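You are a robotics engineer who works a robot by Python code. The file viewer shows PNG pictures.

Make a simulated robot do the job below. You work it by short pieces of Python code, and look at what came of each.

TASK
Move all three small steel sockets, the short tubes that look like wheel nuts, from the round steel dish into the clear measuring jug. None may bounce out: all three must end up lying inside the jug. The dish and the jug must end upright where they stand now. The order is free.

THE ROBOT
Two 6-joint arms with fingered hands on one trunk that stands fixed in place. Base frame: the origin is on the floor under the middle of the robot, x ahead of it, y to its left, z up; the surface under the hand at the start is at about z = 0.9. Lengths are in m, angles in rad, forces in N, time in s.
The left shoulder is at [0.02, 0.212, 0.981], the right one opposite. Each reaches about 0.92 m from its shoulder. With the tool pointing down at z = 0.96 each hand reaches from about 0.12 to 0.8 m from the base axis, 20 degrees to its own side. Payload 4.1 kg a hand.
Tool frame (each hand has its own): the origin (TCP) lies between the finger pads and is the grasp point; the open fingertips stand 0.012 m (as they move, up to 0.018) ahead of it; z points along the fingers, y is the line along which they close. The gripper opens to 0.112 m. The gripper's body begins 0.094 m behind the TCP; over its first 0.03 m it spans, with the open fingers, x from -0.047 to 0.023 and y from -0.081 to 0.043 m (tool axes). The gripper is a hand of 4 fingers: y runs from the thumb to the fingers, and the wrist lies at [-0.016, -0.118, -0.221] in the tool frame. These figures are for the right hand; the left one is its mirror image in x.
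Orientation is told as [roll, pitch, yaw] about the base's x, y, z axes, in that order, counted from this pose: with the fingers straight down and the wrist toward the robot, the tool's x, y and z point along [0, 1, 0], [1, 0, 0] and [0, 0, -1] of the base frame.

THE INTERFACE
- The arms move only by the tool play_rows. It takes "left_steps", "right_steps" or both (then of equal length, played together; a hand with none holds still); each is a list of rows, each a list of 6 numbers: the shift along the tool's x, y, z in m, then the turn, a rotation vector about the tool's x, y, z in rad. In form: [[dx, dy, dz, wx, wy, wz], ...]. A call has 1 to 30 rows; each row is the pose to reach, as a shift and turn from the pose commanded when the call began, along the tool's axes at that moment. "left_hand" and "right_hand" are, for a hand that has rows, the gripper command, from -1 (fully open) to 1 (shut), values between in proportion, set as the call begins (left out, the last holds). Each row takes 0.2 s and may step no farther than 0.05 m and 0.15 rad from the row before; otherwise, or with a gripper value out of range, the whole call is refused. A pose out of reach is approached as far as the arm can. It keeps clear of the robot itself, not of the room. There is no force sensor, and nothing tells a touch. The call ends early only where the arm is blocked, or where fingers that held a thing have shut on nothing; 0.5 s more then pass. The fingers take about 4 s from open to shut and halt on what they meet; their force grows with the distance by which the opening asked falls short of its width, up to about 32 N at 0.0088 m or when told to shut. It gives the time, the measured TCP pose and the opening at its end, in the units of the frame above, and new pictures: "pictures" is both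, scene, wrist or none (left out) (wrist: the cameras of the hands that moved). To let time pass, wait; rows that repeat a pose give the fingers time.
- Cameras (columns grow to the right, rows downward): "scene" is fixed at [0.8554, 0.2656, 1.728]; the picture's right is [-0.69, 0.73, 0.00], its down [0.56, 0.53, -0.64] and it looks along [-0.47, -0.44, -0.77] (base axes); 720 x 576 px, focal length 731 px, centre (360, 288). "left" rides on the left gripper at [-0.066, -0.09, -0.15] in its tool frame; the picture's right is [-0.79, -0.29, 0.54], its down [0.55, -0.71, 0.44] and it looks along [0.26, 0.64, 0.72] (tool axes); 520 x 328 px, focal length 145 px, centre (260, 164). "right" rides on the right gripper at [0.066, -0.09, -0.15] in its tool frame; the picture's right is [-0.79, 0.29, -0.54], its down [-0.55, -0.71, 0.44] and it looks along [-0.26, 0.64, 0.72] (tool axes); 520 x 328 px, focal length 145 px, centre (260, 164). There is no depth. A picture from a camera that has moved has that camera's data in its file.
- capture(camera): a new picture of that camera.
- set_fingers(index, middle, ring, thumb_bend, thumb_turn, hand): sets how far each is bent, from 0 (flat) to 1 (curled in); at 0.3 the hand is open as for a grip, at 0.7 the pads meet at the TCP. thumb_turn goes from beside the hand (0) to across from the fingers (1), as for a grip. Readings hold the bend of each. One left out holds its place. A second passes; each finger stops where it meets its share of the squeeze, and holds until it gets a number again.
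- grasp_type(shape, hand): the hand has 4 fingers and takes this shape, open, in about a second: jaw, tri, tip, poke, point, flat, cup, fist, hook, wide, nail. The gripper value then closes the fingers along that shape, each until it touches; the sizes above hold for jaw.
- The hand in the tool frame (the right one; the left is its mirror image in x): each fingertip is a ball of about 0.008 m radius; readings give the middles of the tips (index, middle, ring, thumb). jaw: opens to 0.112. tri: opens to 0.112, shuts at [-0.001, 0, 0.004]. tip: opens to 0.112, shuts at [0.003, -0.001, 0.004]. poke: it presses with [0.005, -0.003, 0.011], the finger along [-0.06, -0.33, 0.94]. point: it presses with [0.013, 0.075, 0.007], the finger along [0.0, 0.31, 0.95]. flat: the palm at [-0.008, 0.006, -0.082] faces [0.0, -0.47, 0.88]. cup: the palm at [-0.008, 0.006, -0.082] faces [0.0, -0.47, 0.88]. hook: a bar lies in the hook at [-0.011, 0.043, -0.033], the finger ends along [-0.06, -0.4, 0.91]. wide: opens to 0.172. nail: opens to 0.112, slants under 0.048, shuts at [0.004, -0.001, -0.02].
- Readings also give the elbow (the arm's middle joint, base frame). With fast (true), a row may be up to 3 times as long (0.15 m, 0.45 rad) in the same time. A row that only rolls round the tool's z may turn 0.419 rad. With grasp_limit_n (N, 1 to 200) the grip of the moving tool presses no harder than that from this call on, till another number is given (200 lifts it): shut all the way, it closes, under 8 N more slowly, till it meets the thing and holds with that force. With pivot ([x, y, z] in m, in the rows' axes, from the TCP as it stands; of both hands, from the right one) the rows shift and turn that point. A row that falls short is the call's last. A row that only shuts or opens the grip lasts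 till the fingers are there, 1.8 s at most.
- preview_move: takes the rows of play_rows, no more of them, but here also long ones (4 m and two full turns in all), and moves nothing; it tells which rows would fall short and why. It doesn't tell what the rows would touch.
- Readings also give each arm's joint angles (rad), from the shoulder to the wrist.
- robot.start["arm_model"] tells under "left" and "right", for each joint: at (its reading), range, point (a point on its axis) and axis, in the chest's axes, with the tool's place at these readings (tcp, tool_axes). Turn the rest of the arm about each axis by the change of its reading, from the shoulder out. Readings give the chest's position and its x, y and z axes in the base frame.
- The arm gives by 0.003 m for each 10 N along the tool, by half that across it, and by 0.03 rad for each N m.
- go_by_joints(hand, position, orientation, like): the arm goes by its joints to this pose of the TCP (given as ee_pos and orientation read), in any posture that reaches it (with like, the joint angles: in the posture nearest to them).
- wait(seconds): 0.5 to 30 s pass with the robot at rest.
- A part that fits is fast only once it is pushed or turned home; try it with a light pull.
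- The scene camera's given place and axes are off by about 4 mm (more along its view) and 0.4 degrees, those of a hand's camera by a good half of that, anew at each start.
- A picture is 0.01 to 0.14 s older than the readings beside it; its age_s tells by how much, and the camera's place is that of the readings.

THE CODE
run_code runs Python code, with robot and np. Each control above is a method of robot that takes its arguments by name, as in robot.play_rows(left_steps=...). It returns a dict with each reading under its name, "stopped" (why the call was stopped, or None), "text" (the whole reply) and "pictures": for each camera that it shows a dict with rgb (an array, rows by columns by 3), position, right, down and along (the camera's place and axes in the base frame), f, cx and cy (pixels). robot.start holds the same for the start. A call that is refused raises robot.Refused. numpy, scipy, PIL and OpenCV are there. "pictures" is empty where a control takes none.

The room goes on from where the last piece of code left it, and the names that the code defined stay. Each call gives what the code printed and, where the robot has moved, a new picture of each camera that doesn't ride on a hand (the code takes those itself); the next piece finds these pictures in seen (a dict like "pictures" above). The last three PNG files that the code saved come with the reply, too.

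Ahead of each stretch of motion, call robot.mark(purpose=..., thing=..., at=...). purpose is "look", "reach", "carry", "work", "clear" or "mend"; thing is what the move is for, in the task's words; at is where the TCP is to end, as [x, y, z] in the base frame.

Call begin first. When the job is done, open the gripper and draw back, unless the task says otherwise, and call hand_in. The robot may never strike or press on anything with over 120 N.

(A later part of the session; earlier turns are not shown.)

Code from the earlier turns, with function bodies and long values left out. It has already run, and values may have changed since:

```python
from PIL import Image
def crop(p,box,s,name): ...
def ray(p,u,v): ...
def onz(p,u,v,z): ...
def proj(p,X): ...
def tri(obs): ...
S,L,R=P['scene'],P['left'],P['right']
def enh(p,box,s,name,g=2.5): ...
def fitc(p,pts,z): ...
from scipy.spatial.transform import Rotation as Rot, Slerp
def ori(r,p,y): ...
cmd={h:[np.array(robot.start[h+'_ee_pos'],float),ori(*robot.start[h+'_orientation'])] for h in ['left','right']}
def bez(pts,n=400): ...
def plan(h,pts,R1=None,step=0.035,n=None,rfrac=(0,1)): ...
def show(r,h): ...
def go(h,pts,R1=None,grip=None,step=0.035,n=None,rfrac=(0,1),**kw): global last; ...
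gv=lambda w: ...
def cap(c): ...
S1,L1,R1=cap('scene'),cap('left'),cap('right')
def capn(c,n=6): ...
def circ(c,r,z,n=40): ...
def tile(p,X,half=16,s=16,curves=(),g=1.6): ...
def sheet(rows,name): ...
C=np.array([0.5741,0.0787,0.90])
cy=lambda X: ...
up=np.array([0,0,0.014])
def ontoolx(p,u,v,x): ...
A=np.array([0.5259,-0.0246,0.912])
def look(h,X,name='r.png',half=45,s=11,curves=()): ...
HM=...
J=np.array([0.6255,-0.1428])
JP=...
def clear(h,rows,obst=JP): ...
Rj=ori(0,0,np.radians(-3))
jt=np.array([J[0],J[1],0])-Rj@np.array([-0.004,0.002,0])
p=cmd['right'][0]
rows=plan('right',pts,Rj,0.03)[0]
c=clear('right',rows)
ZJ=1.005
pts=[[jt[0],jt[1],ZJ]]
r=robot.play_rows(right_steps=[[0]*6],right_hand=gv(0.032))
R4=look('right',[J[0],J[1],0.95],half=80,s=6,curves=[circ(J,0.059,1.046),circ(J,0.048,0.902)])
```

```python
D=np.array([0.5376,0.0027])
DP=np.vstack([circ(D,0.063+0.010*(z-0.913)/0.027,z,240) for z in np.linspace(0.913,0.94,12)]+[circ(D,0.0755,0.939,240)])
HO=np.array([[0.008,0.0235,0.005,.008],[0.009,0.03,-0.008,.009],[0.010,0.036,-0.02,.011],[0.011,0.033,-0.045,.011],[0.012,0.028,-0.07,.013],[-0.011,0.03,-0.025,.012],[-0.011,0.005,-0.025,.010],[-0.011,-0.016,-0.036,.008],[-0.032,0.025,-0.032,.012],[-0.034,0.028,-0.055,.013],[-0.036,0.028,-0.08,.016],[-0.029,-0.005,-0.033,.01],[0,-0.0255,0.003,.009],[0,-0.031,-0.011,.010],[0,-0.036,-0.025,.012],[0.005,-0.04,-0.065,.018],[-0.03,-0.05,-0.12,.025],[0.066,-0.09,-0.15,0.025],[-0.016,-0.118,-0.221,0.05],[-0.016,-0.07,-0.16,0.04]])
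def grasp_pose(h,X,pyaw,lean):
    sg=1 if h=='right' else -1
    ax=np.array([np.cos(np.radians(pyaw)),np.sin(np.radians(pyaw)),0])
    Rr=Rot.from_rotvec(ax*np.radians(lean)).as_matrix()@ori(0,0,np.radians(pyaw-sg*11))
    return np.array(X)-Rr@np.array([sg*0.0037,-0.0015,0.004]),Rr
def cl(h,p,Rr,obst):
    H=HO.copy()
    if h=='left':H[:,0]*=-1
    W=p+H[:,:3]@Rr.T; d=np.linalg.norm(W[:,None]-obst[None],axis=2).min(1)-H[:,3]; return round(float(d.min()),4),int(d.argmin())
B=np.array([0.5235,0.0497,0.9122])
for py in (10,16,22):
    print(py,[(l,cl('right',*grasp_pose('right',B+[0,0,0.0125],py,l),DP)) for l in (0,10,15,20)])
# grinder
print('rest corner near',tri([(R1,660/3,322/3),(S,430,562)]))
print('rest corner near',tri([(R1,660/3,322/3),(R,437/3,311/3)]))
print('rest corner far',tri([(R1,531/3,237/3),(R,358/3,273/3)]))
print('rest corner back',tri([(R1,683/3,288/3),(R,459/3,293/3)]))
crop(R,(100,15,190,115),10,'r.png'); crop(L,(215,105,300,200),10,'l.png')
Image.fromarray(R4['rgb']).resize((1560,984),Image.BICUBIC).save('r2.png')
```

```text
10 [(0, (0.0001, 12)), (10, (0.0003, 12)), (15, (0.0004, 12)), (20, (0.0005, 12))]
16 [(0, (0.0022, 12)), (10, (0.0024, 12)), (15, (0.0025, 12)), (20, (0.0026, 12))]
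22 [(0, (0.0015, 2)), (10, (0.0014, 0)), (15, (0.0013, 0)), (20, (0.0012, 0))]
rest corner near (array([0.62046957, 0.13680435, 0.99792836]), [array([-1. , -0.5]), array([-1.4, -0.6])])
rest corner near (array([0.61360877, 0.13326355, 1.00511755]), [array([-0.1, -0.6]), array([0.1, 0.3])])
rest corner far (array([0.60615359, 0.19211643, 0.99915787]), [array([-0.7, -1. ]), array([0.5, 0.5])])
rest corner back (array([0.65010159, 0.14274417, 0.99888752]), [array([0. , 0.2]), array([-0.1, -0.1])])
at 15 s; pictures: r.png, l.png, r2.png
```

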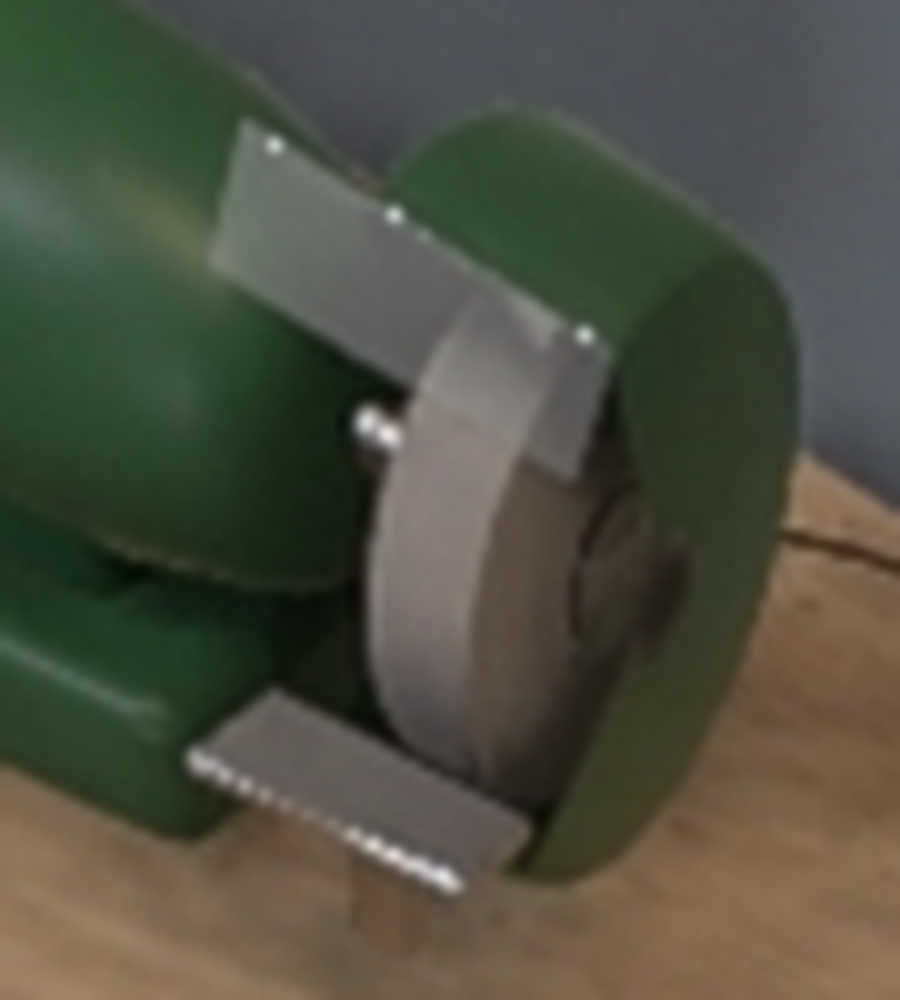

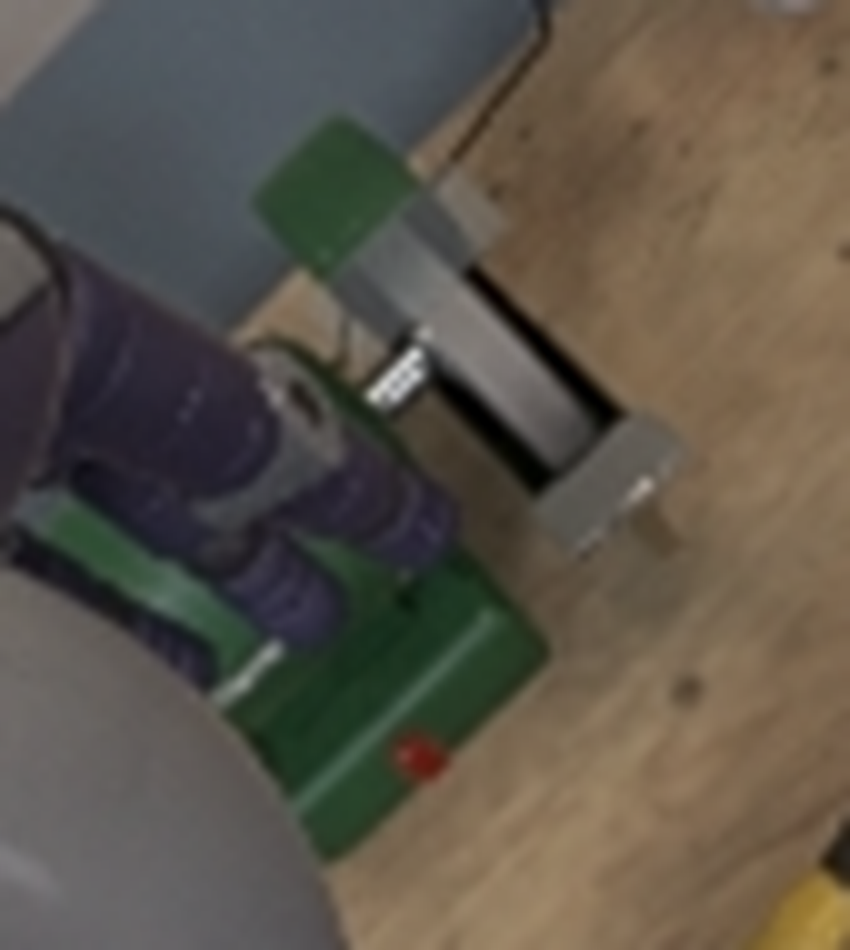

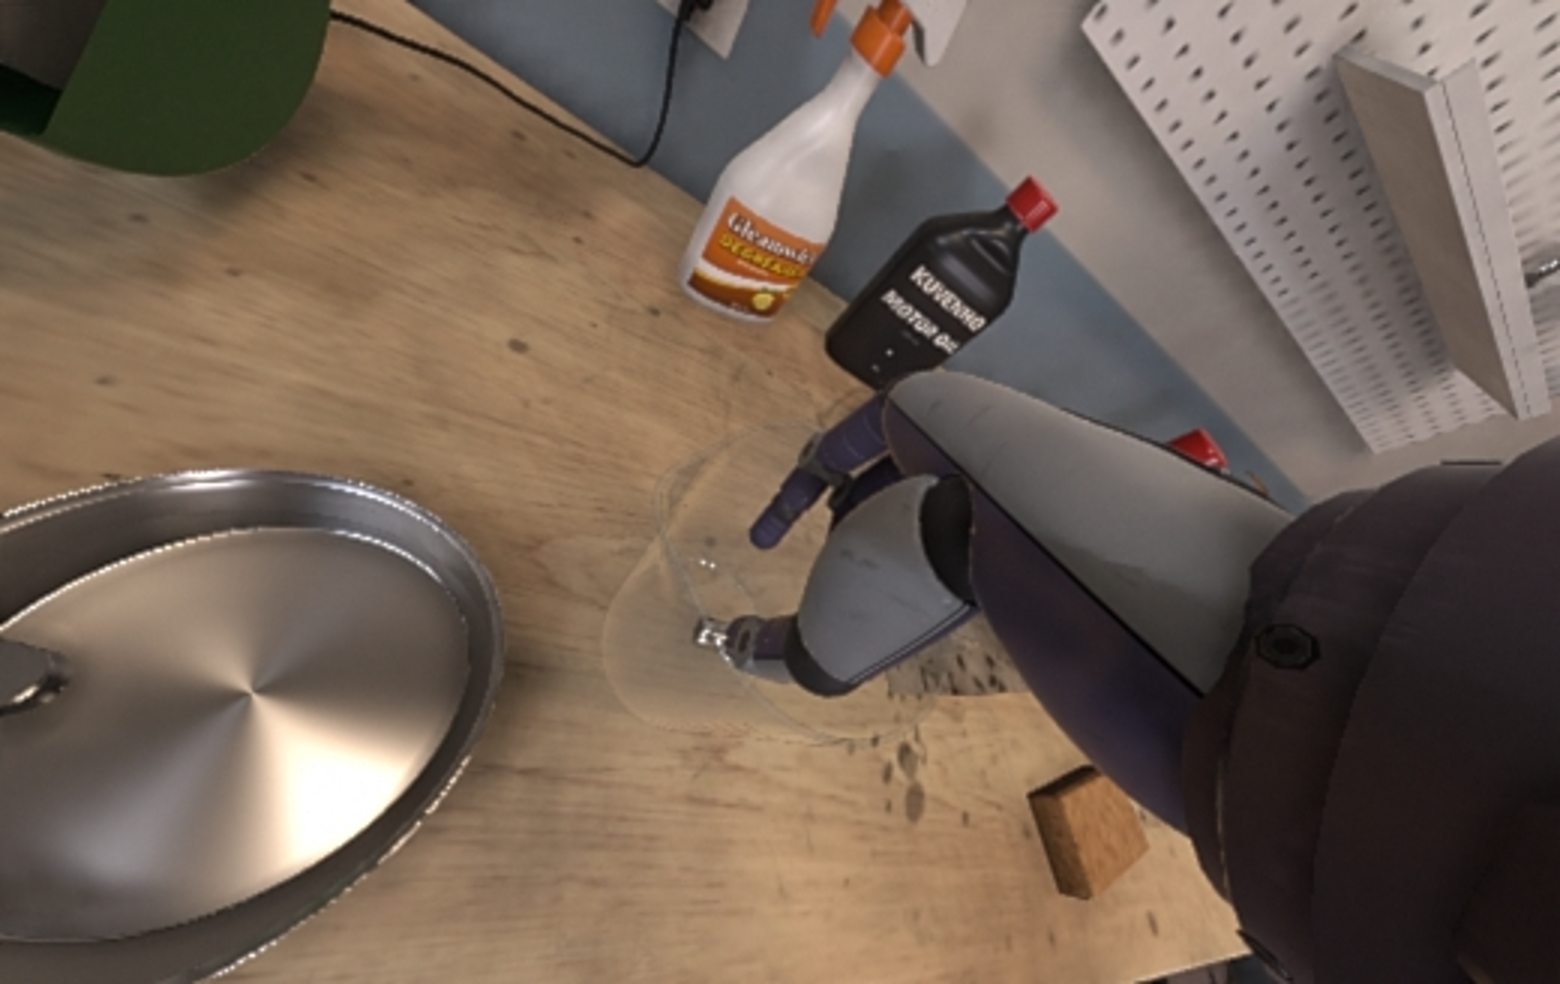

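```python
gB,RB=grasp_pose('right',B+[0,0,0.0125],18,10)
hv=gB+[0,0,0.04]
p=cmd['right'][0]
pts=[[p[0],p[1],1.08],[p[0],p[1],1.13],[p[0],p[1],1.15],[hv[0],hv[1],1.15],[hv[0],hv[1],1.06],hv]
rows=plan('right',pts,RB,0.04,rfrac=(0.2,0.9))[0]; c=clear('right',rows); print(c)
print(robot.preview_move(right_steps=rows)['text'])
assert c.min()>0.006
robot.mark(purpose='reach',thing='second steel socket in the dish',at=gB.tolist())
r=go('right',pts,RB,step=0.04,rfrac=(0.2,0.9))
cyl=lambda X:[circ(X,0.0095,X[2]+h) for h in (0,0.014)]
R5=look('right',B+up,curves=cyl(B)+cyl(C)+[circ(D,0.075,0.94),circ(D,0.063,0.913)],half=55,s=9)
S5=look('scene',[0.5375,0.003,0.93],'s.png',100,5)
```

```text
[0.009 0.01  0.017 0.028 0.042 0.048 0.054 0.068 0.085 0.083 0.083 0.083
 0.077 0.074 0.073 0.073]
every row is in reach
right fingertips at the last pose, as now bent (base frame): [[0.547, 0.057, 0.964], [0.513, 0.027, 1.002], [0.51, 0.009, 1.01], [0.501, 0.043, 0.965]]
stopped None t 18.7
  ee_pos [0.5243, 0.0473, 0.9667]
  orientation [0.167, 0.037, 0.122]
  width 0.03
  bend [0.59, 0.91, 0.94, 0.6, 1.0]
  fingertips [[0.008, 0.0232, 0.0051], [-0.0106, -0.0163, -0.0362], [-0.0277, -0.0211, -0.0446], [-0.0003, -0.0253, 0.0035]]
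  joint angles [-0.613, 0.562, 0.0, 1.932, -1.138, 0.442, 1.45]
at 19 s; pictures: scene, r.png, s.png
```

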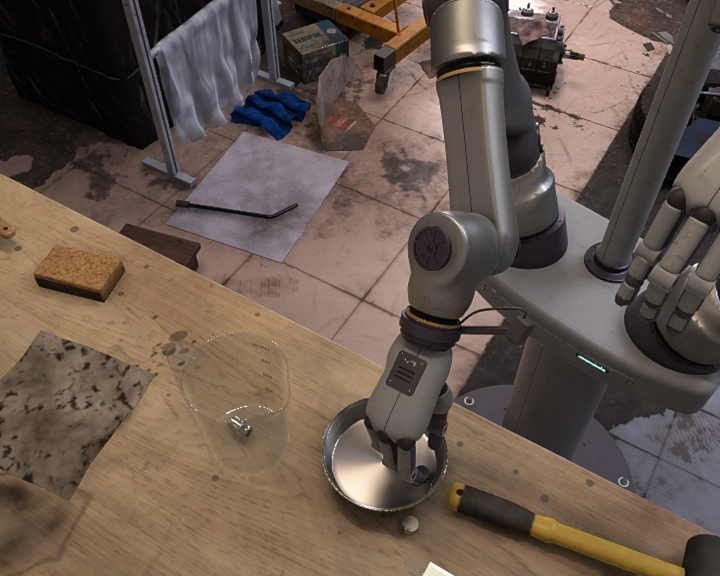

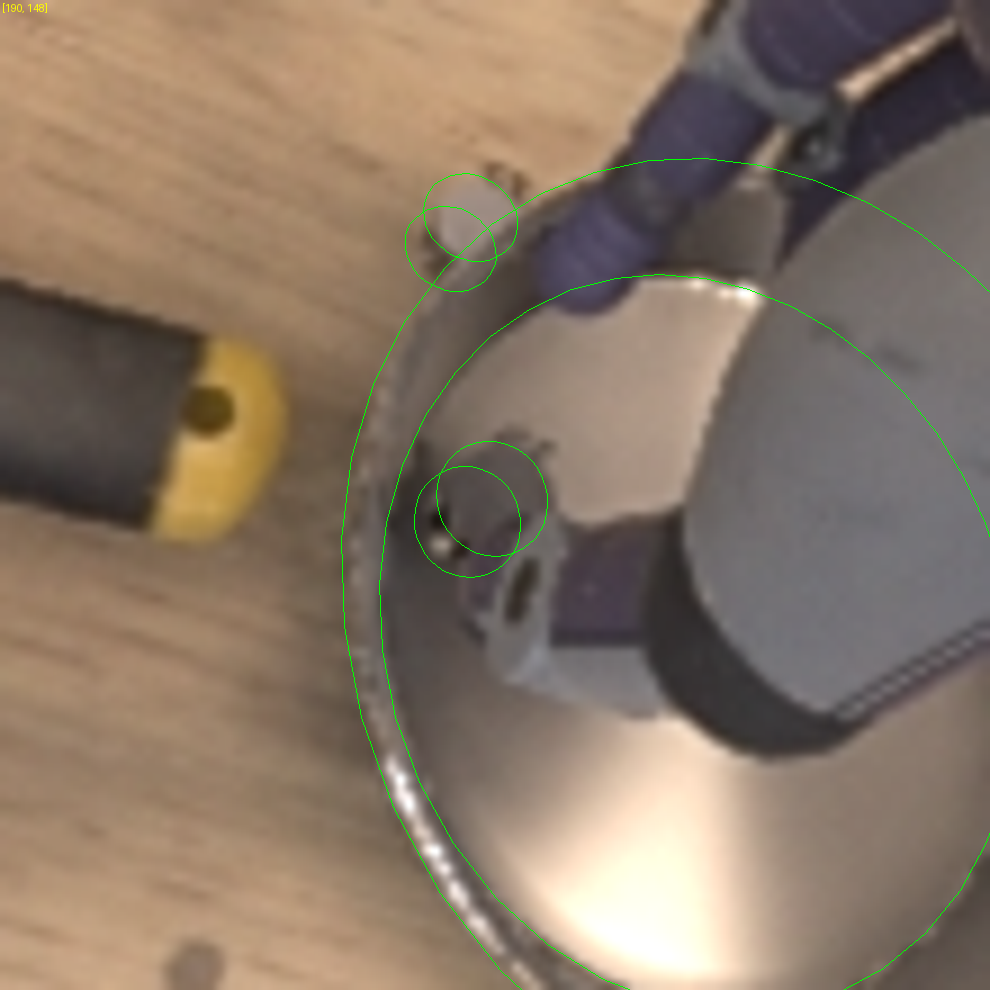

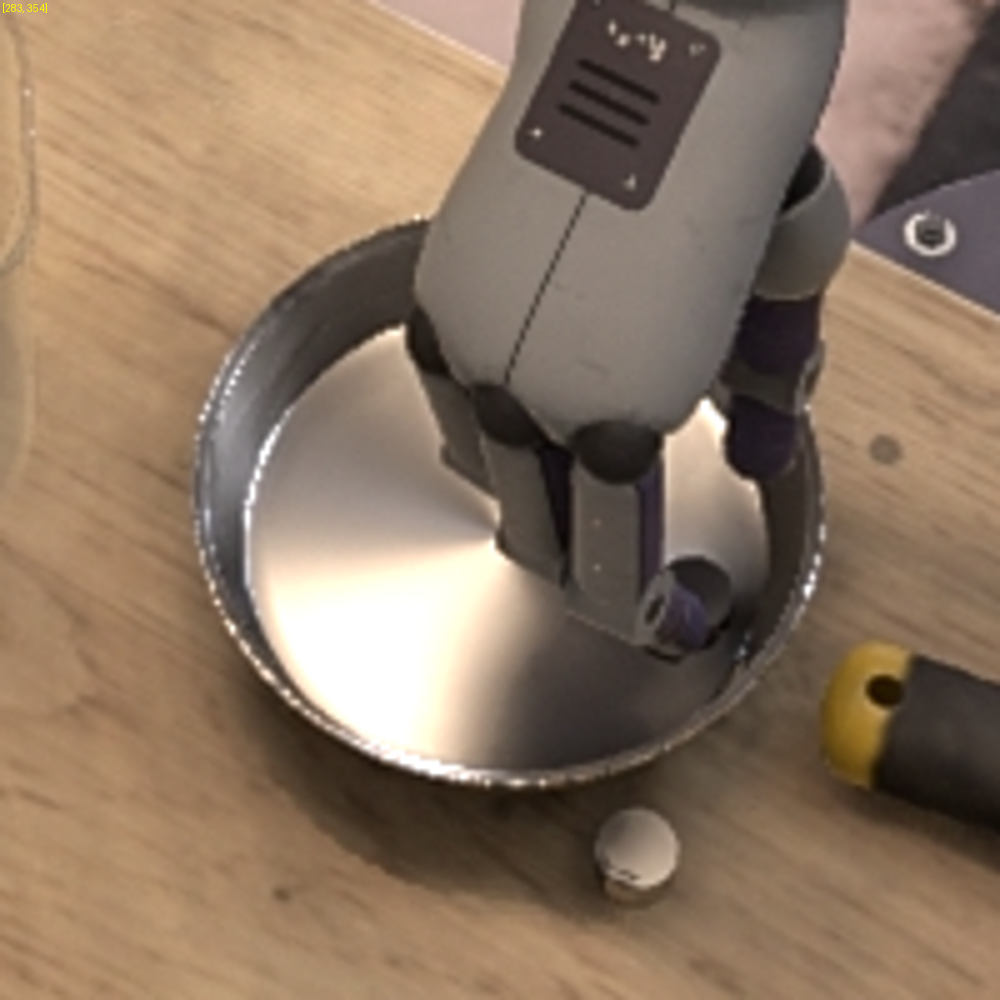

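```python
r=go('right',[gB],RB,step=0.013)
R6=look('right',B+up,curves=cyl(B)+cyl(C)+[circ(D,0.075,0.94),circ(D,0.063,0.913)],half=55,s=9)
S6=look('scene',[0.5375,0.003,0.93],'s.png',100,5)
```

```text
stopped None t 20.0
  ee_pos [0.525, 0.0441, 0.928]
  orientation [0.169, 0.035, 0.119]
  width 0.0298
  bend [0.59, 0.91, 0.94, 0.6, 1.0]
  fingertips [[0.008, 0.022, 0.0044], [-0.0106, -0.0163, -0.0362], [-0.0277, -0.0211, -0.0446], [-0.0003, -0.0253, 0.0035]]
  joint angles [-0.545, 0.602, 0.0, 2.019, -1.461, 0.372, 1.74]
at 20 s; pictures: scene, r.png, s.png
```

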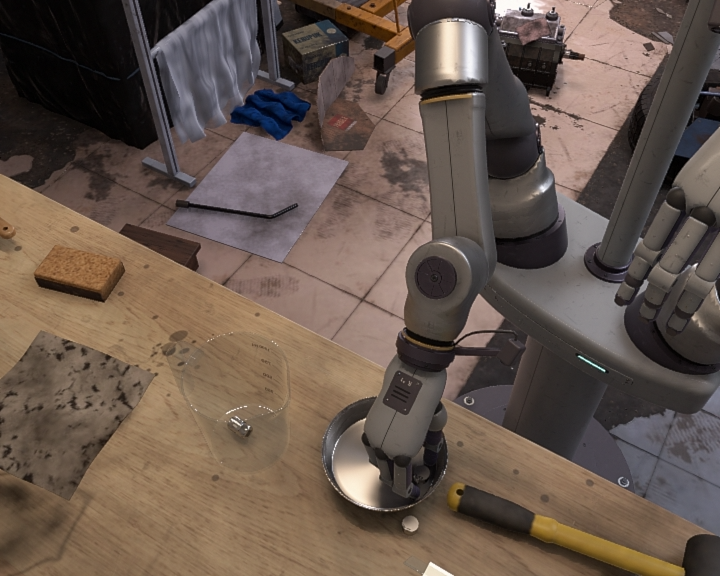

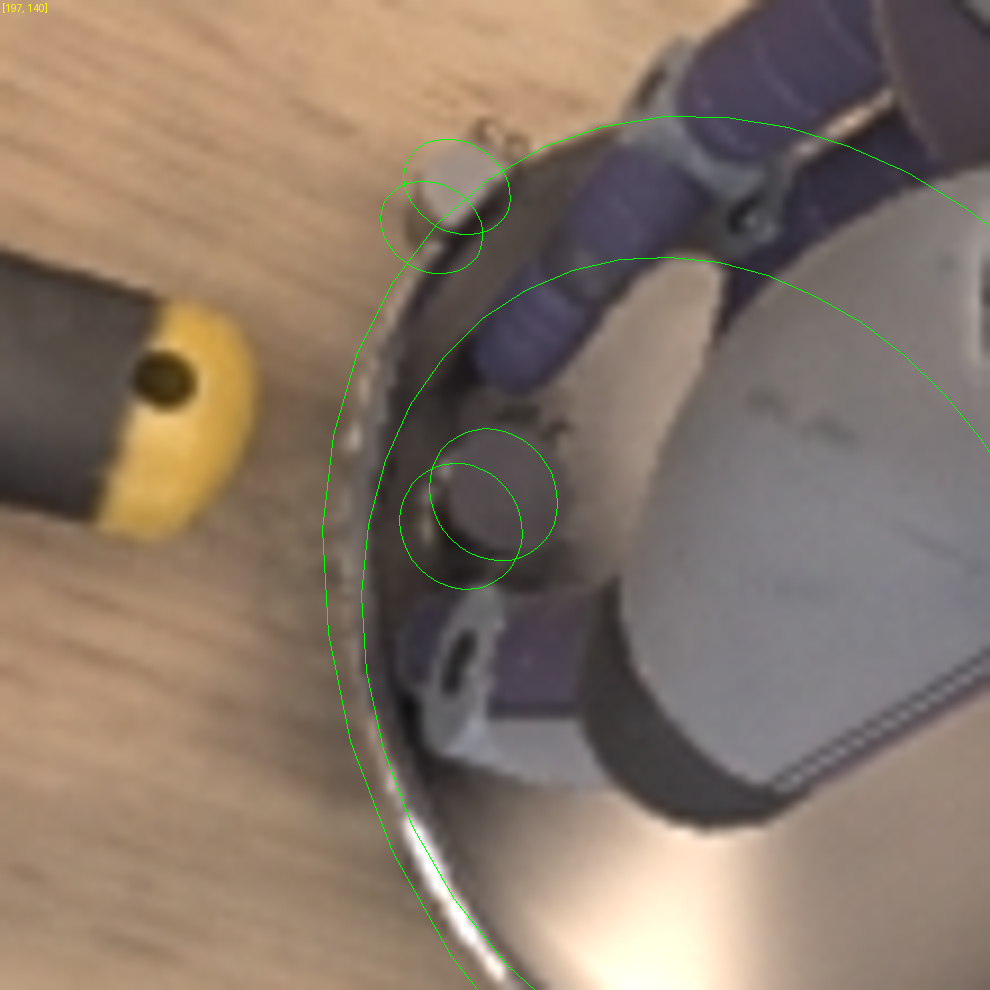

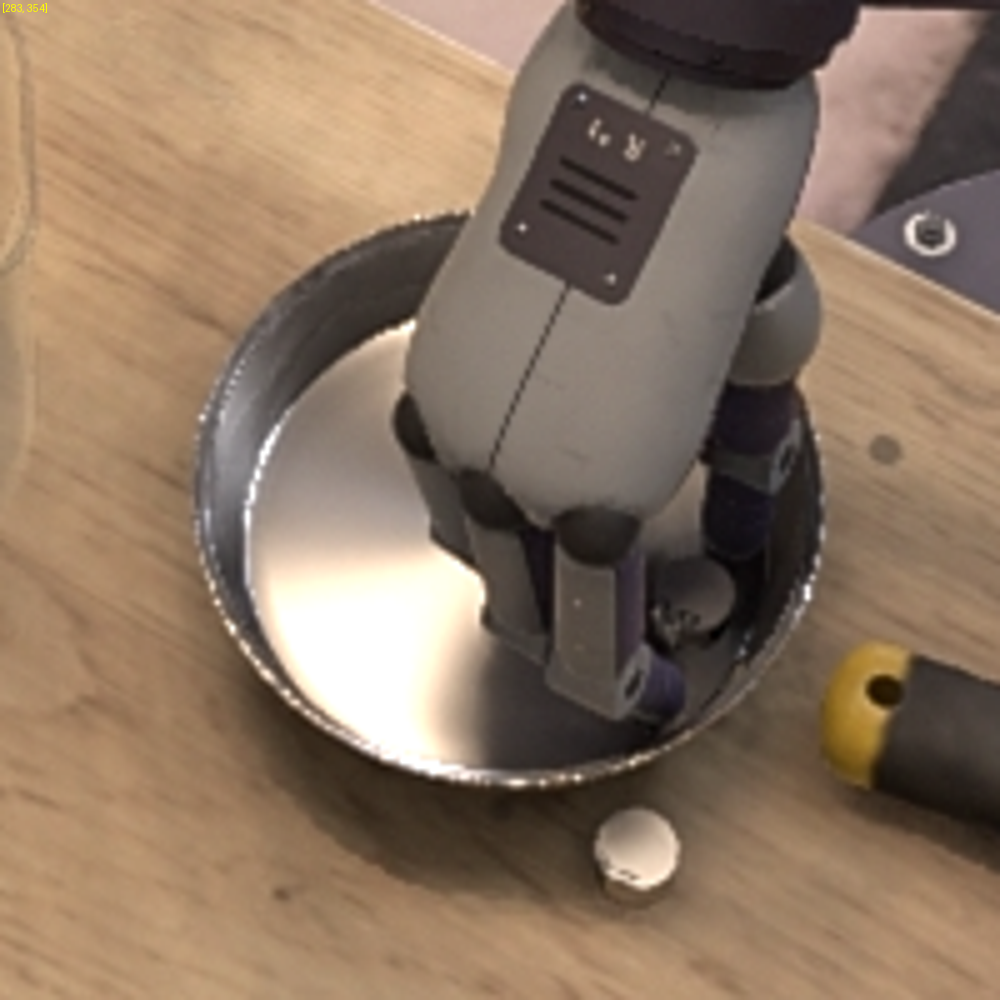

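```python
print(gB)
r=robot.play_rows(right_steps=[[0]*6],right_hand=1,grasp_limit_n=8); last=r; show(r,'right')
R7=look('right',B+up,curves=cyl(B)+[circ(D,0.075,0.94)],half=55,s=9)
S7=look('scene',[0.5375,0.003,0.93],'s.png',100,5)
```

```text
[0.52563598 0.0456064  0.92795884]
stopped None t 21.3
  ee_pos [0.5259, 0.0446, 0.9262]
  orientation [0.171, 0.035, 0.118]
  width 0.0152
  bend [0.66, 0.94, 0.97, 0.65, 1.0]
  fingertips [[0.0075, 0.0147, 0.0039], [-0.0111, -0.0172, -0.0403], [-0.0266, -0.0229, -0.053], [-0.0001, -0.016, 0.0024]]
  joint angles [-0.545, 0.602, 0.0, 2.019, -1.461, 0.37, 1.74]
at 21 s; pictures: scene, r.png, s.png
```

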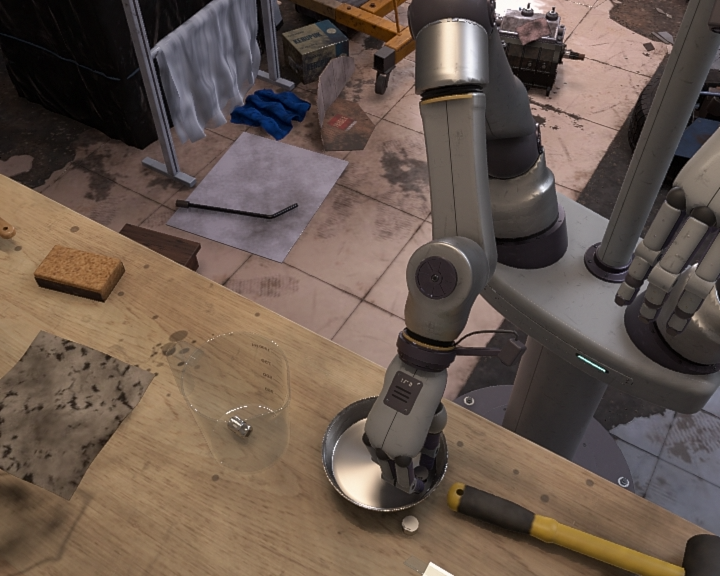

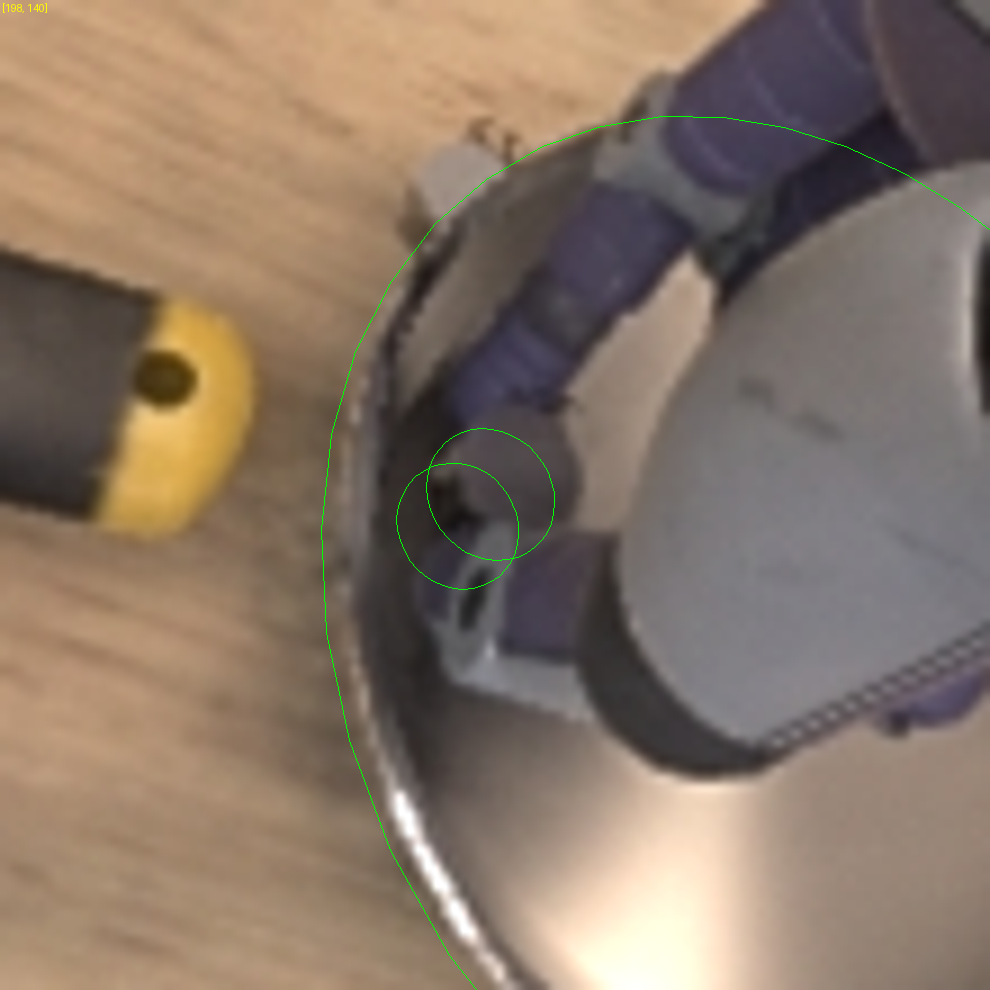

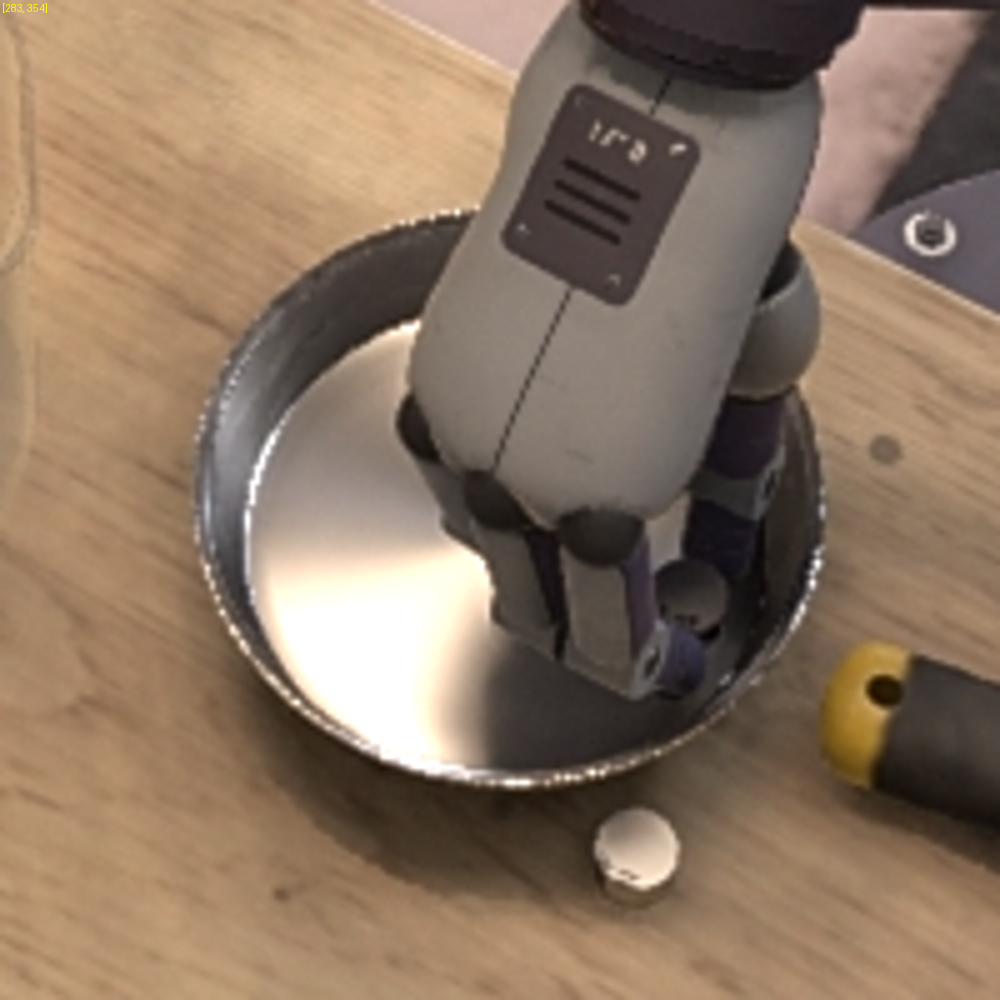

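```python
p=cmd['right'][0]
pts=[[p[0],p[1]-0.005,1.02],[p[0],p[1]-0.01,1.10],[p[0]+0.01,p[1]-0.03,1.14],[jt[0],jt[1],1.14],[jt[0],jt[1],1.075]]
rows=plan('right',pts,Rj,0.03,rfrac=(0.15,0.9))[0]; c=clear('right',rows); print(c)
assert c.min()>0.01
robot.mark(purpose='carry',thing='second steel socket, into the measuring jug',at=[float(jt[0]),float(jt[1]),ZJ])
r=go('right',pts,Rj,step=0.03,rfrac=(0.15,0.9))
R8=look('right',[J[0],J[1],1.046],half=80,s=6,curves=[circ(J,0.059,1.046),circ(J,0.048,0.902)])
S8=look('scene',[J[0],J[1],1.0],'s.png',100,5)
```

```text
[0.083 0.079 0.075 0.071 0.071 0.077 0.081 0.082 0.085 0.087 0.074 0.058
 0.048 0.042 0.041 0.042 0.039 0.035 0.033]
stopped None t 25.6
  ee_pos [0.623, -0.1392, 1.0743]
  orientation [0.003, -0.002, -0.054]
  width 0.0153
  bend [0.65, 1.0, 1.0, 0.65, 1.0]
  fingertips [[0.0075, 0.0147, 0.0039], [-0.0112, -0.0205, -0.054], [-0.0281, -0.0234, -0.0627], [-0.0007, -0.0152, 0.0028]]
  joint angles [-0.417, 0.527, 0.0, 1.417, -0.773, 0.838, 0.78]
at 26 s; pictures: scene, r.png, s.png
```

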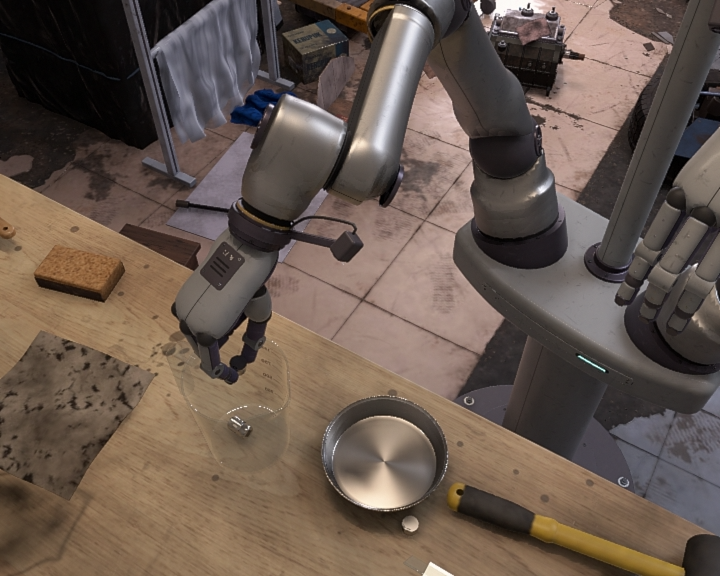

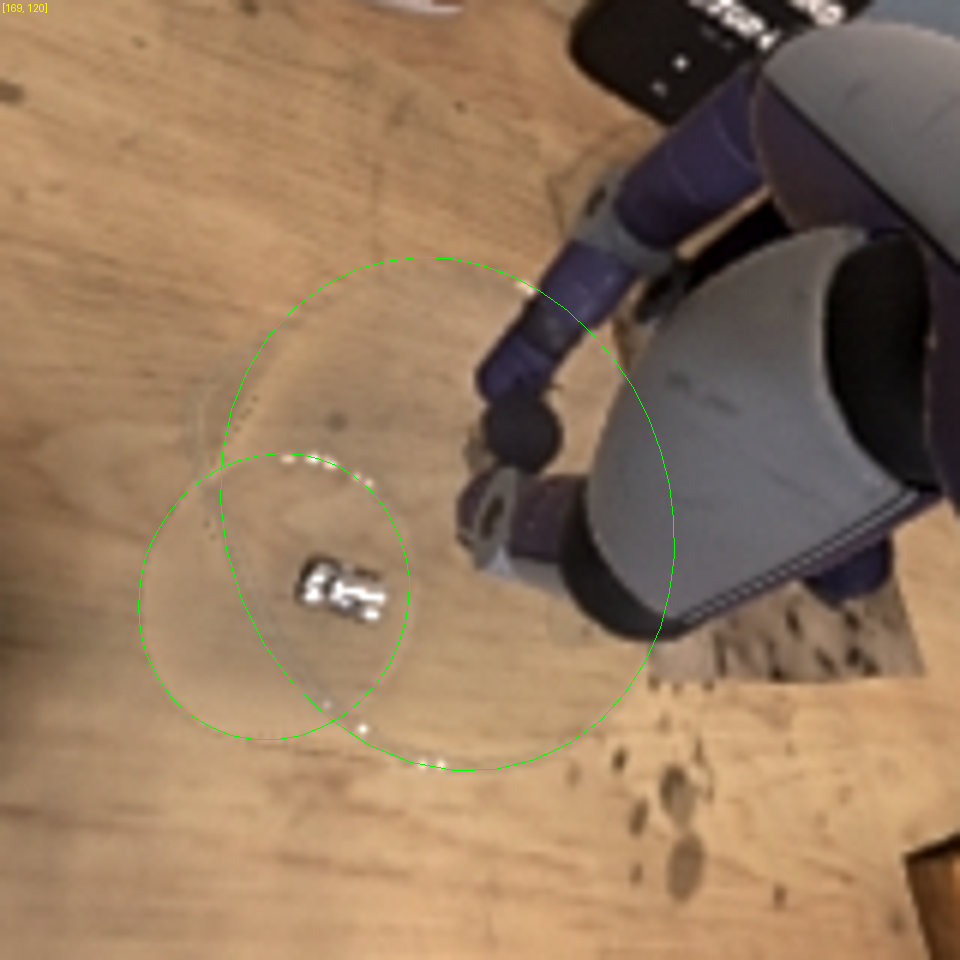

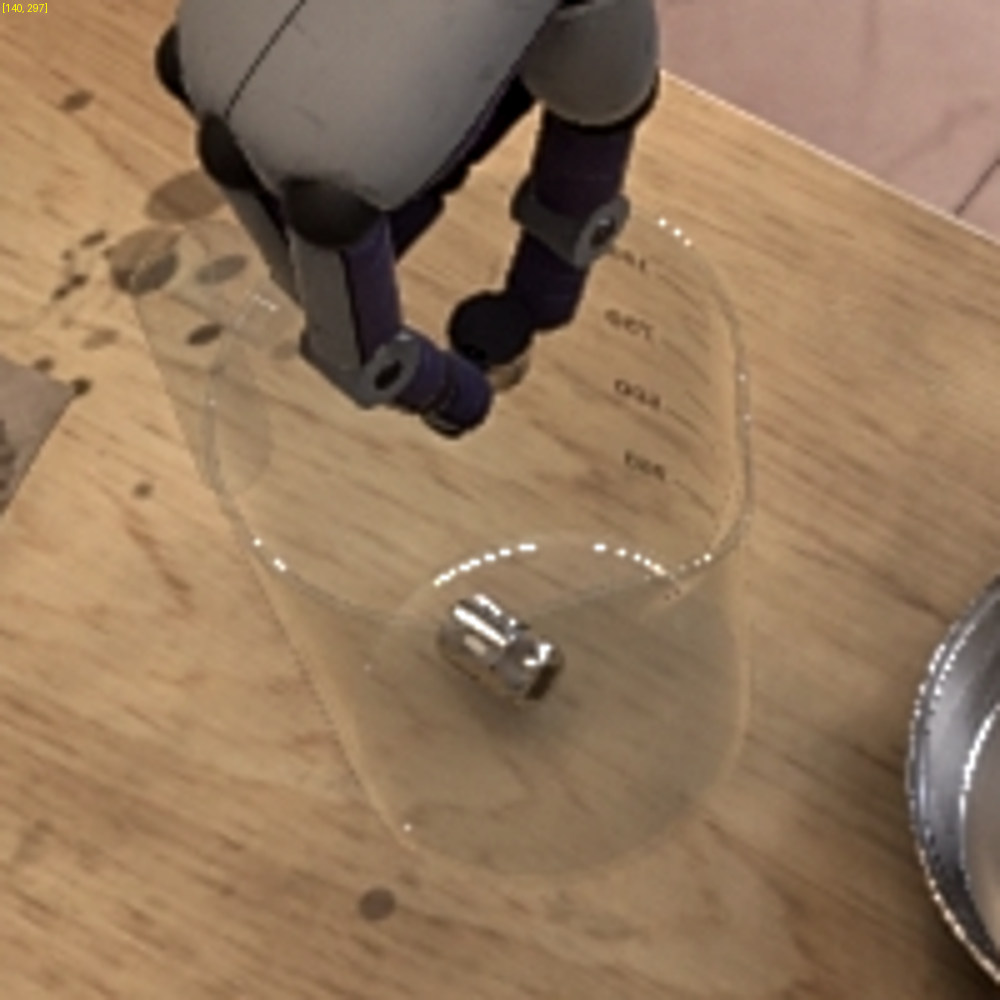

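```python
r=go('right',[[jt[0],jt[1],ZJ]],Rj,step=0.02)
robot.mark(purpose='clear',thing='second steel socket',at=[float(jt[0]),float(jt[1]),ZJ])
r=robot.play_rows(right_steps=[[0]*6],right_hand=gv(0.032)); last=r; show(r,'right')
S9=look('scene',[J[0],J[1],1.0],'s.png',100,5)
R9=look('right',[J[0],J[1],0.95],half=80,s=6,curves=[circ(J,0.059,1.046),circ(J,0.048,0.902)])
Image.fromarray(R6['rgb']).resize((1560,984),Image.BICUBIC).save('r2.png')
```

```text
stopped None t 27.1
  ee_pos [0.6214, -0.1402, 1.0046]
  orientation [0.001, -0.002, -0.054]
  width 0.0151
  bend [0.65, 1.0, 1.0, 0.65, 1.0]
  fingertips [[0.0075, 0.0147, 0.0039], [-0.0112, -0.0205, -0.054], [-0.0281, -0.0234, -0.0627], [-0.0007, -0.0152, 0.0028]]
  joint angles [-0.354, 0.541, 0.0, 1.651, -0.974, 0.637, 1.011]
stopped None t 28.8
  ee_pos [0.6214, -0.1402, 1.0051]
  orientation [0.003, -0.002, -0.054]
  width 0.0315
  bend [0.59, 0.91, 0.94, 0.59, 1.0]
  fingertips [[0.0081, 0.0235, 0.0062], [-0.0112, -0.0163, -0.0346], [-0.0266, -0.0215, -0.0463], [-0.0004, -0.0241, 0.0029]]
  joint angles [-0.354, 0.539, 0.0, 1.649, -0.972, 0.637, 1.009]
at 29 s; pictures: scene, s.png, r.png, r2.png
```

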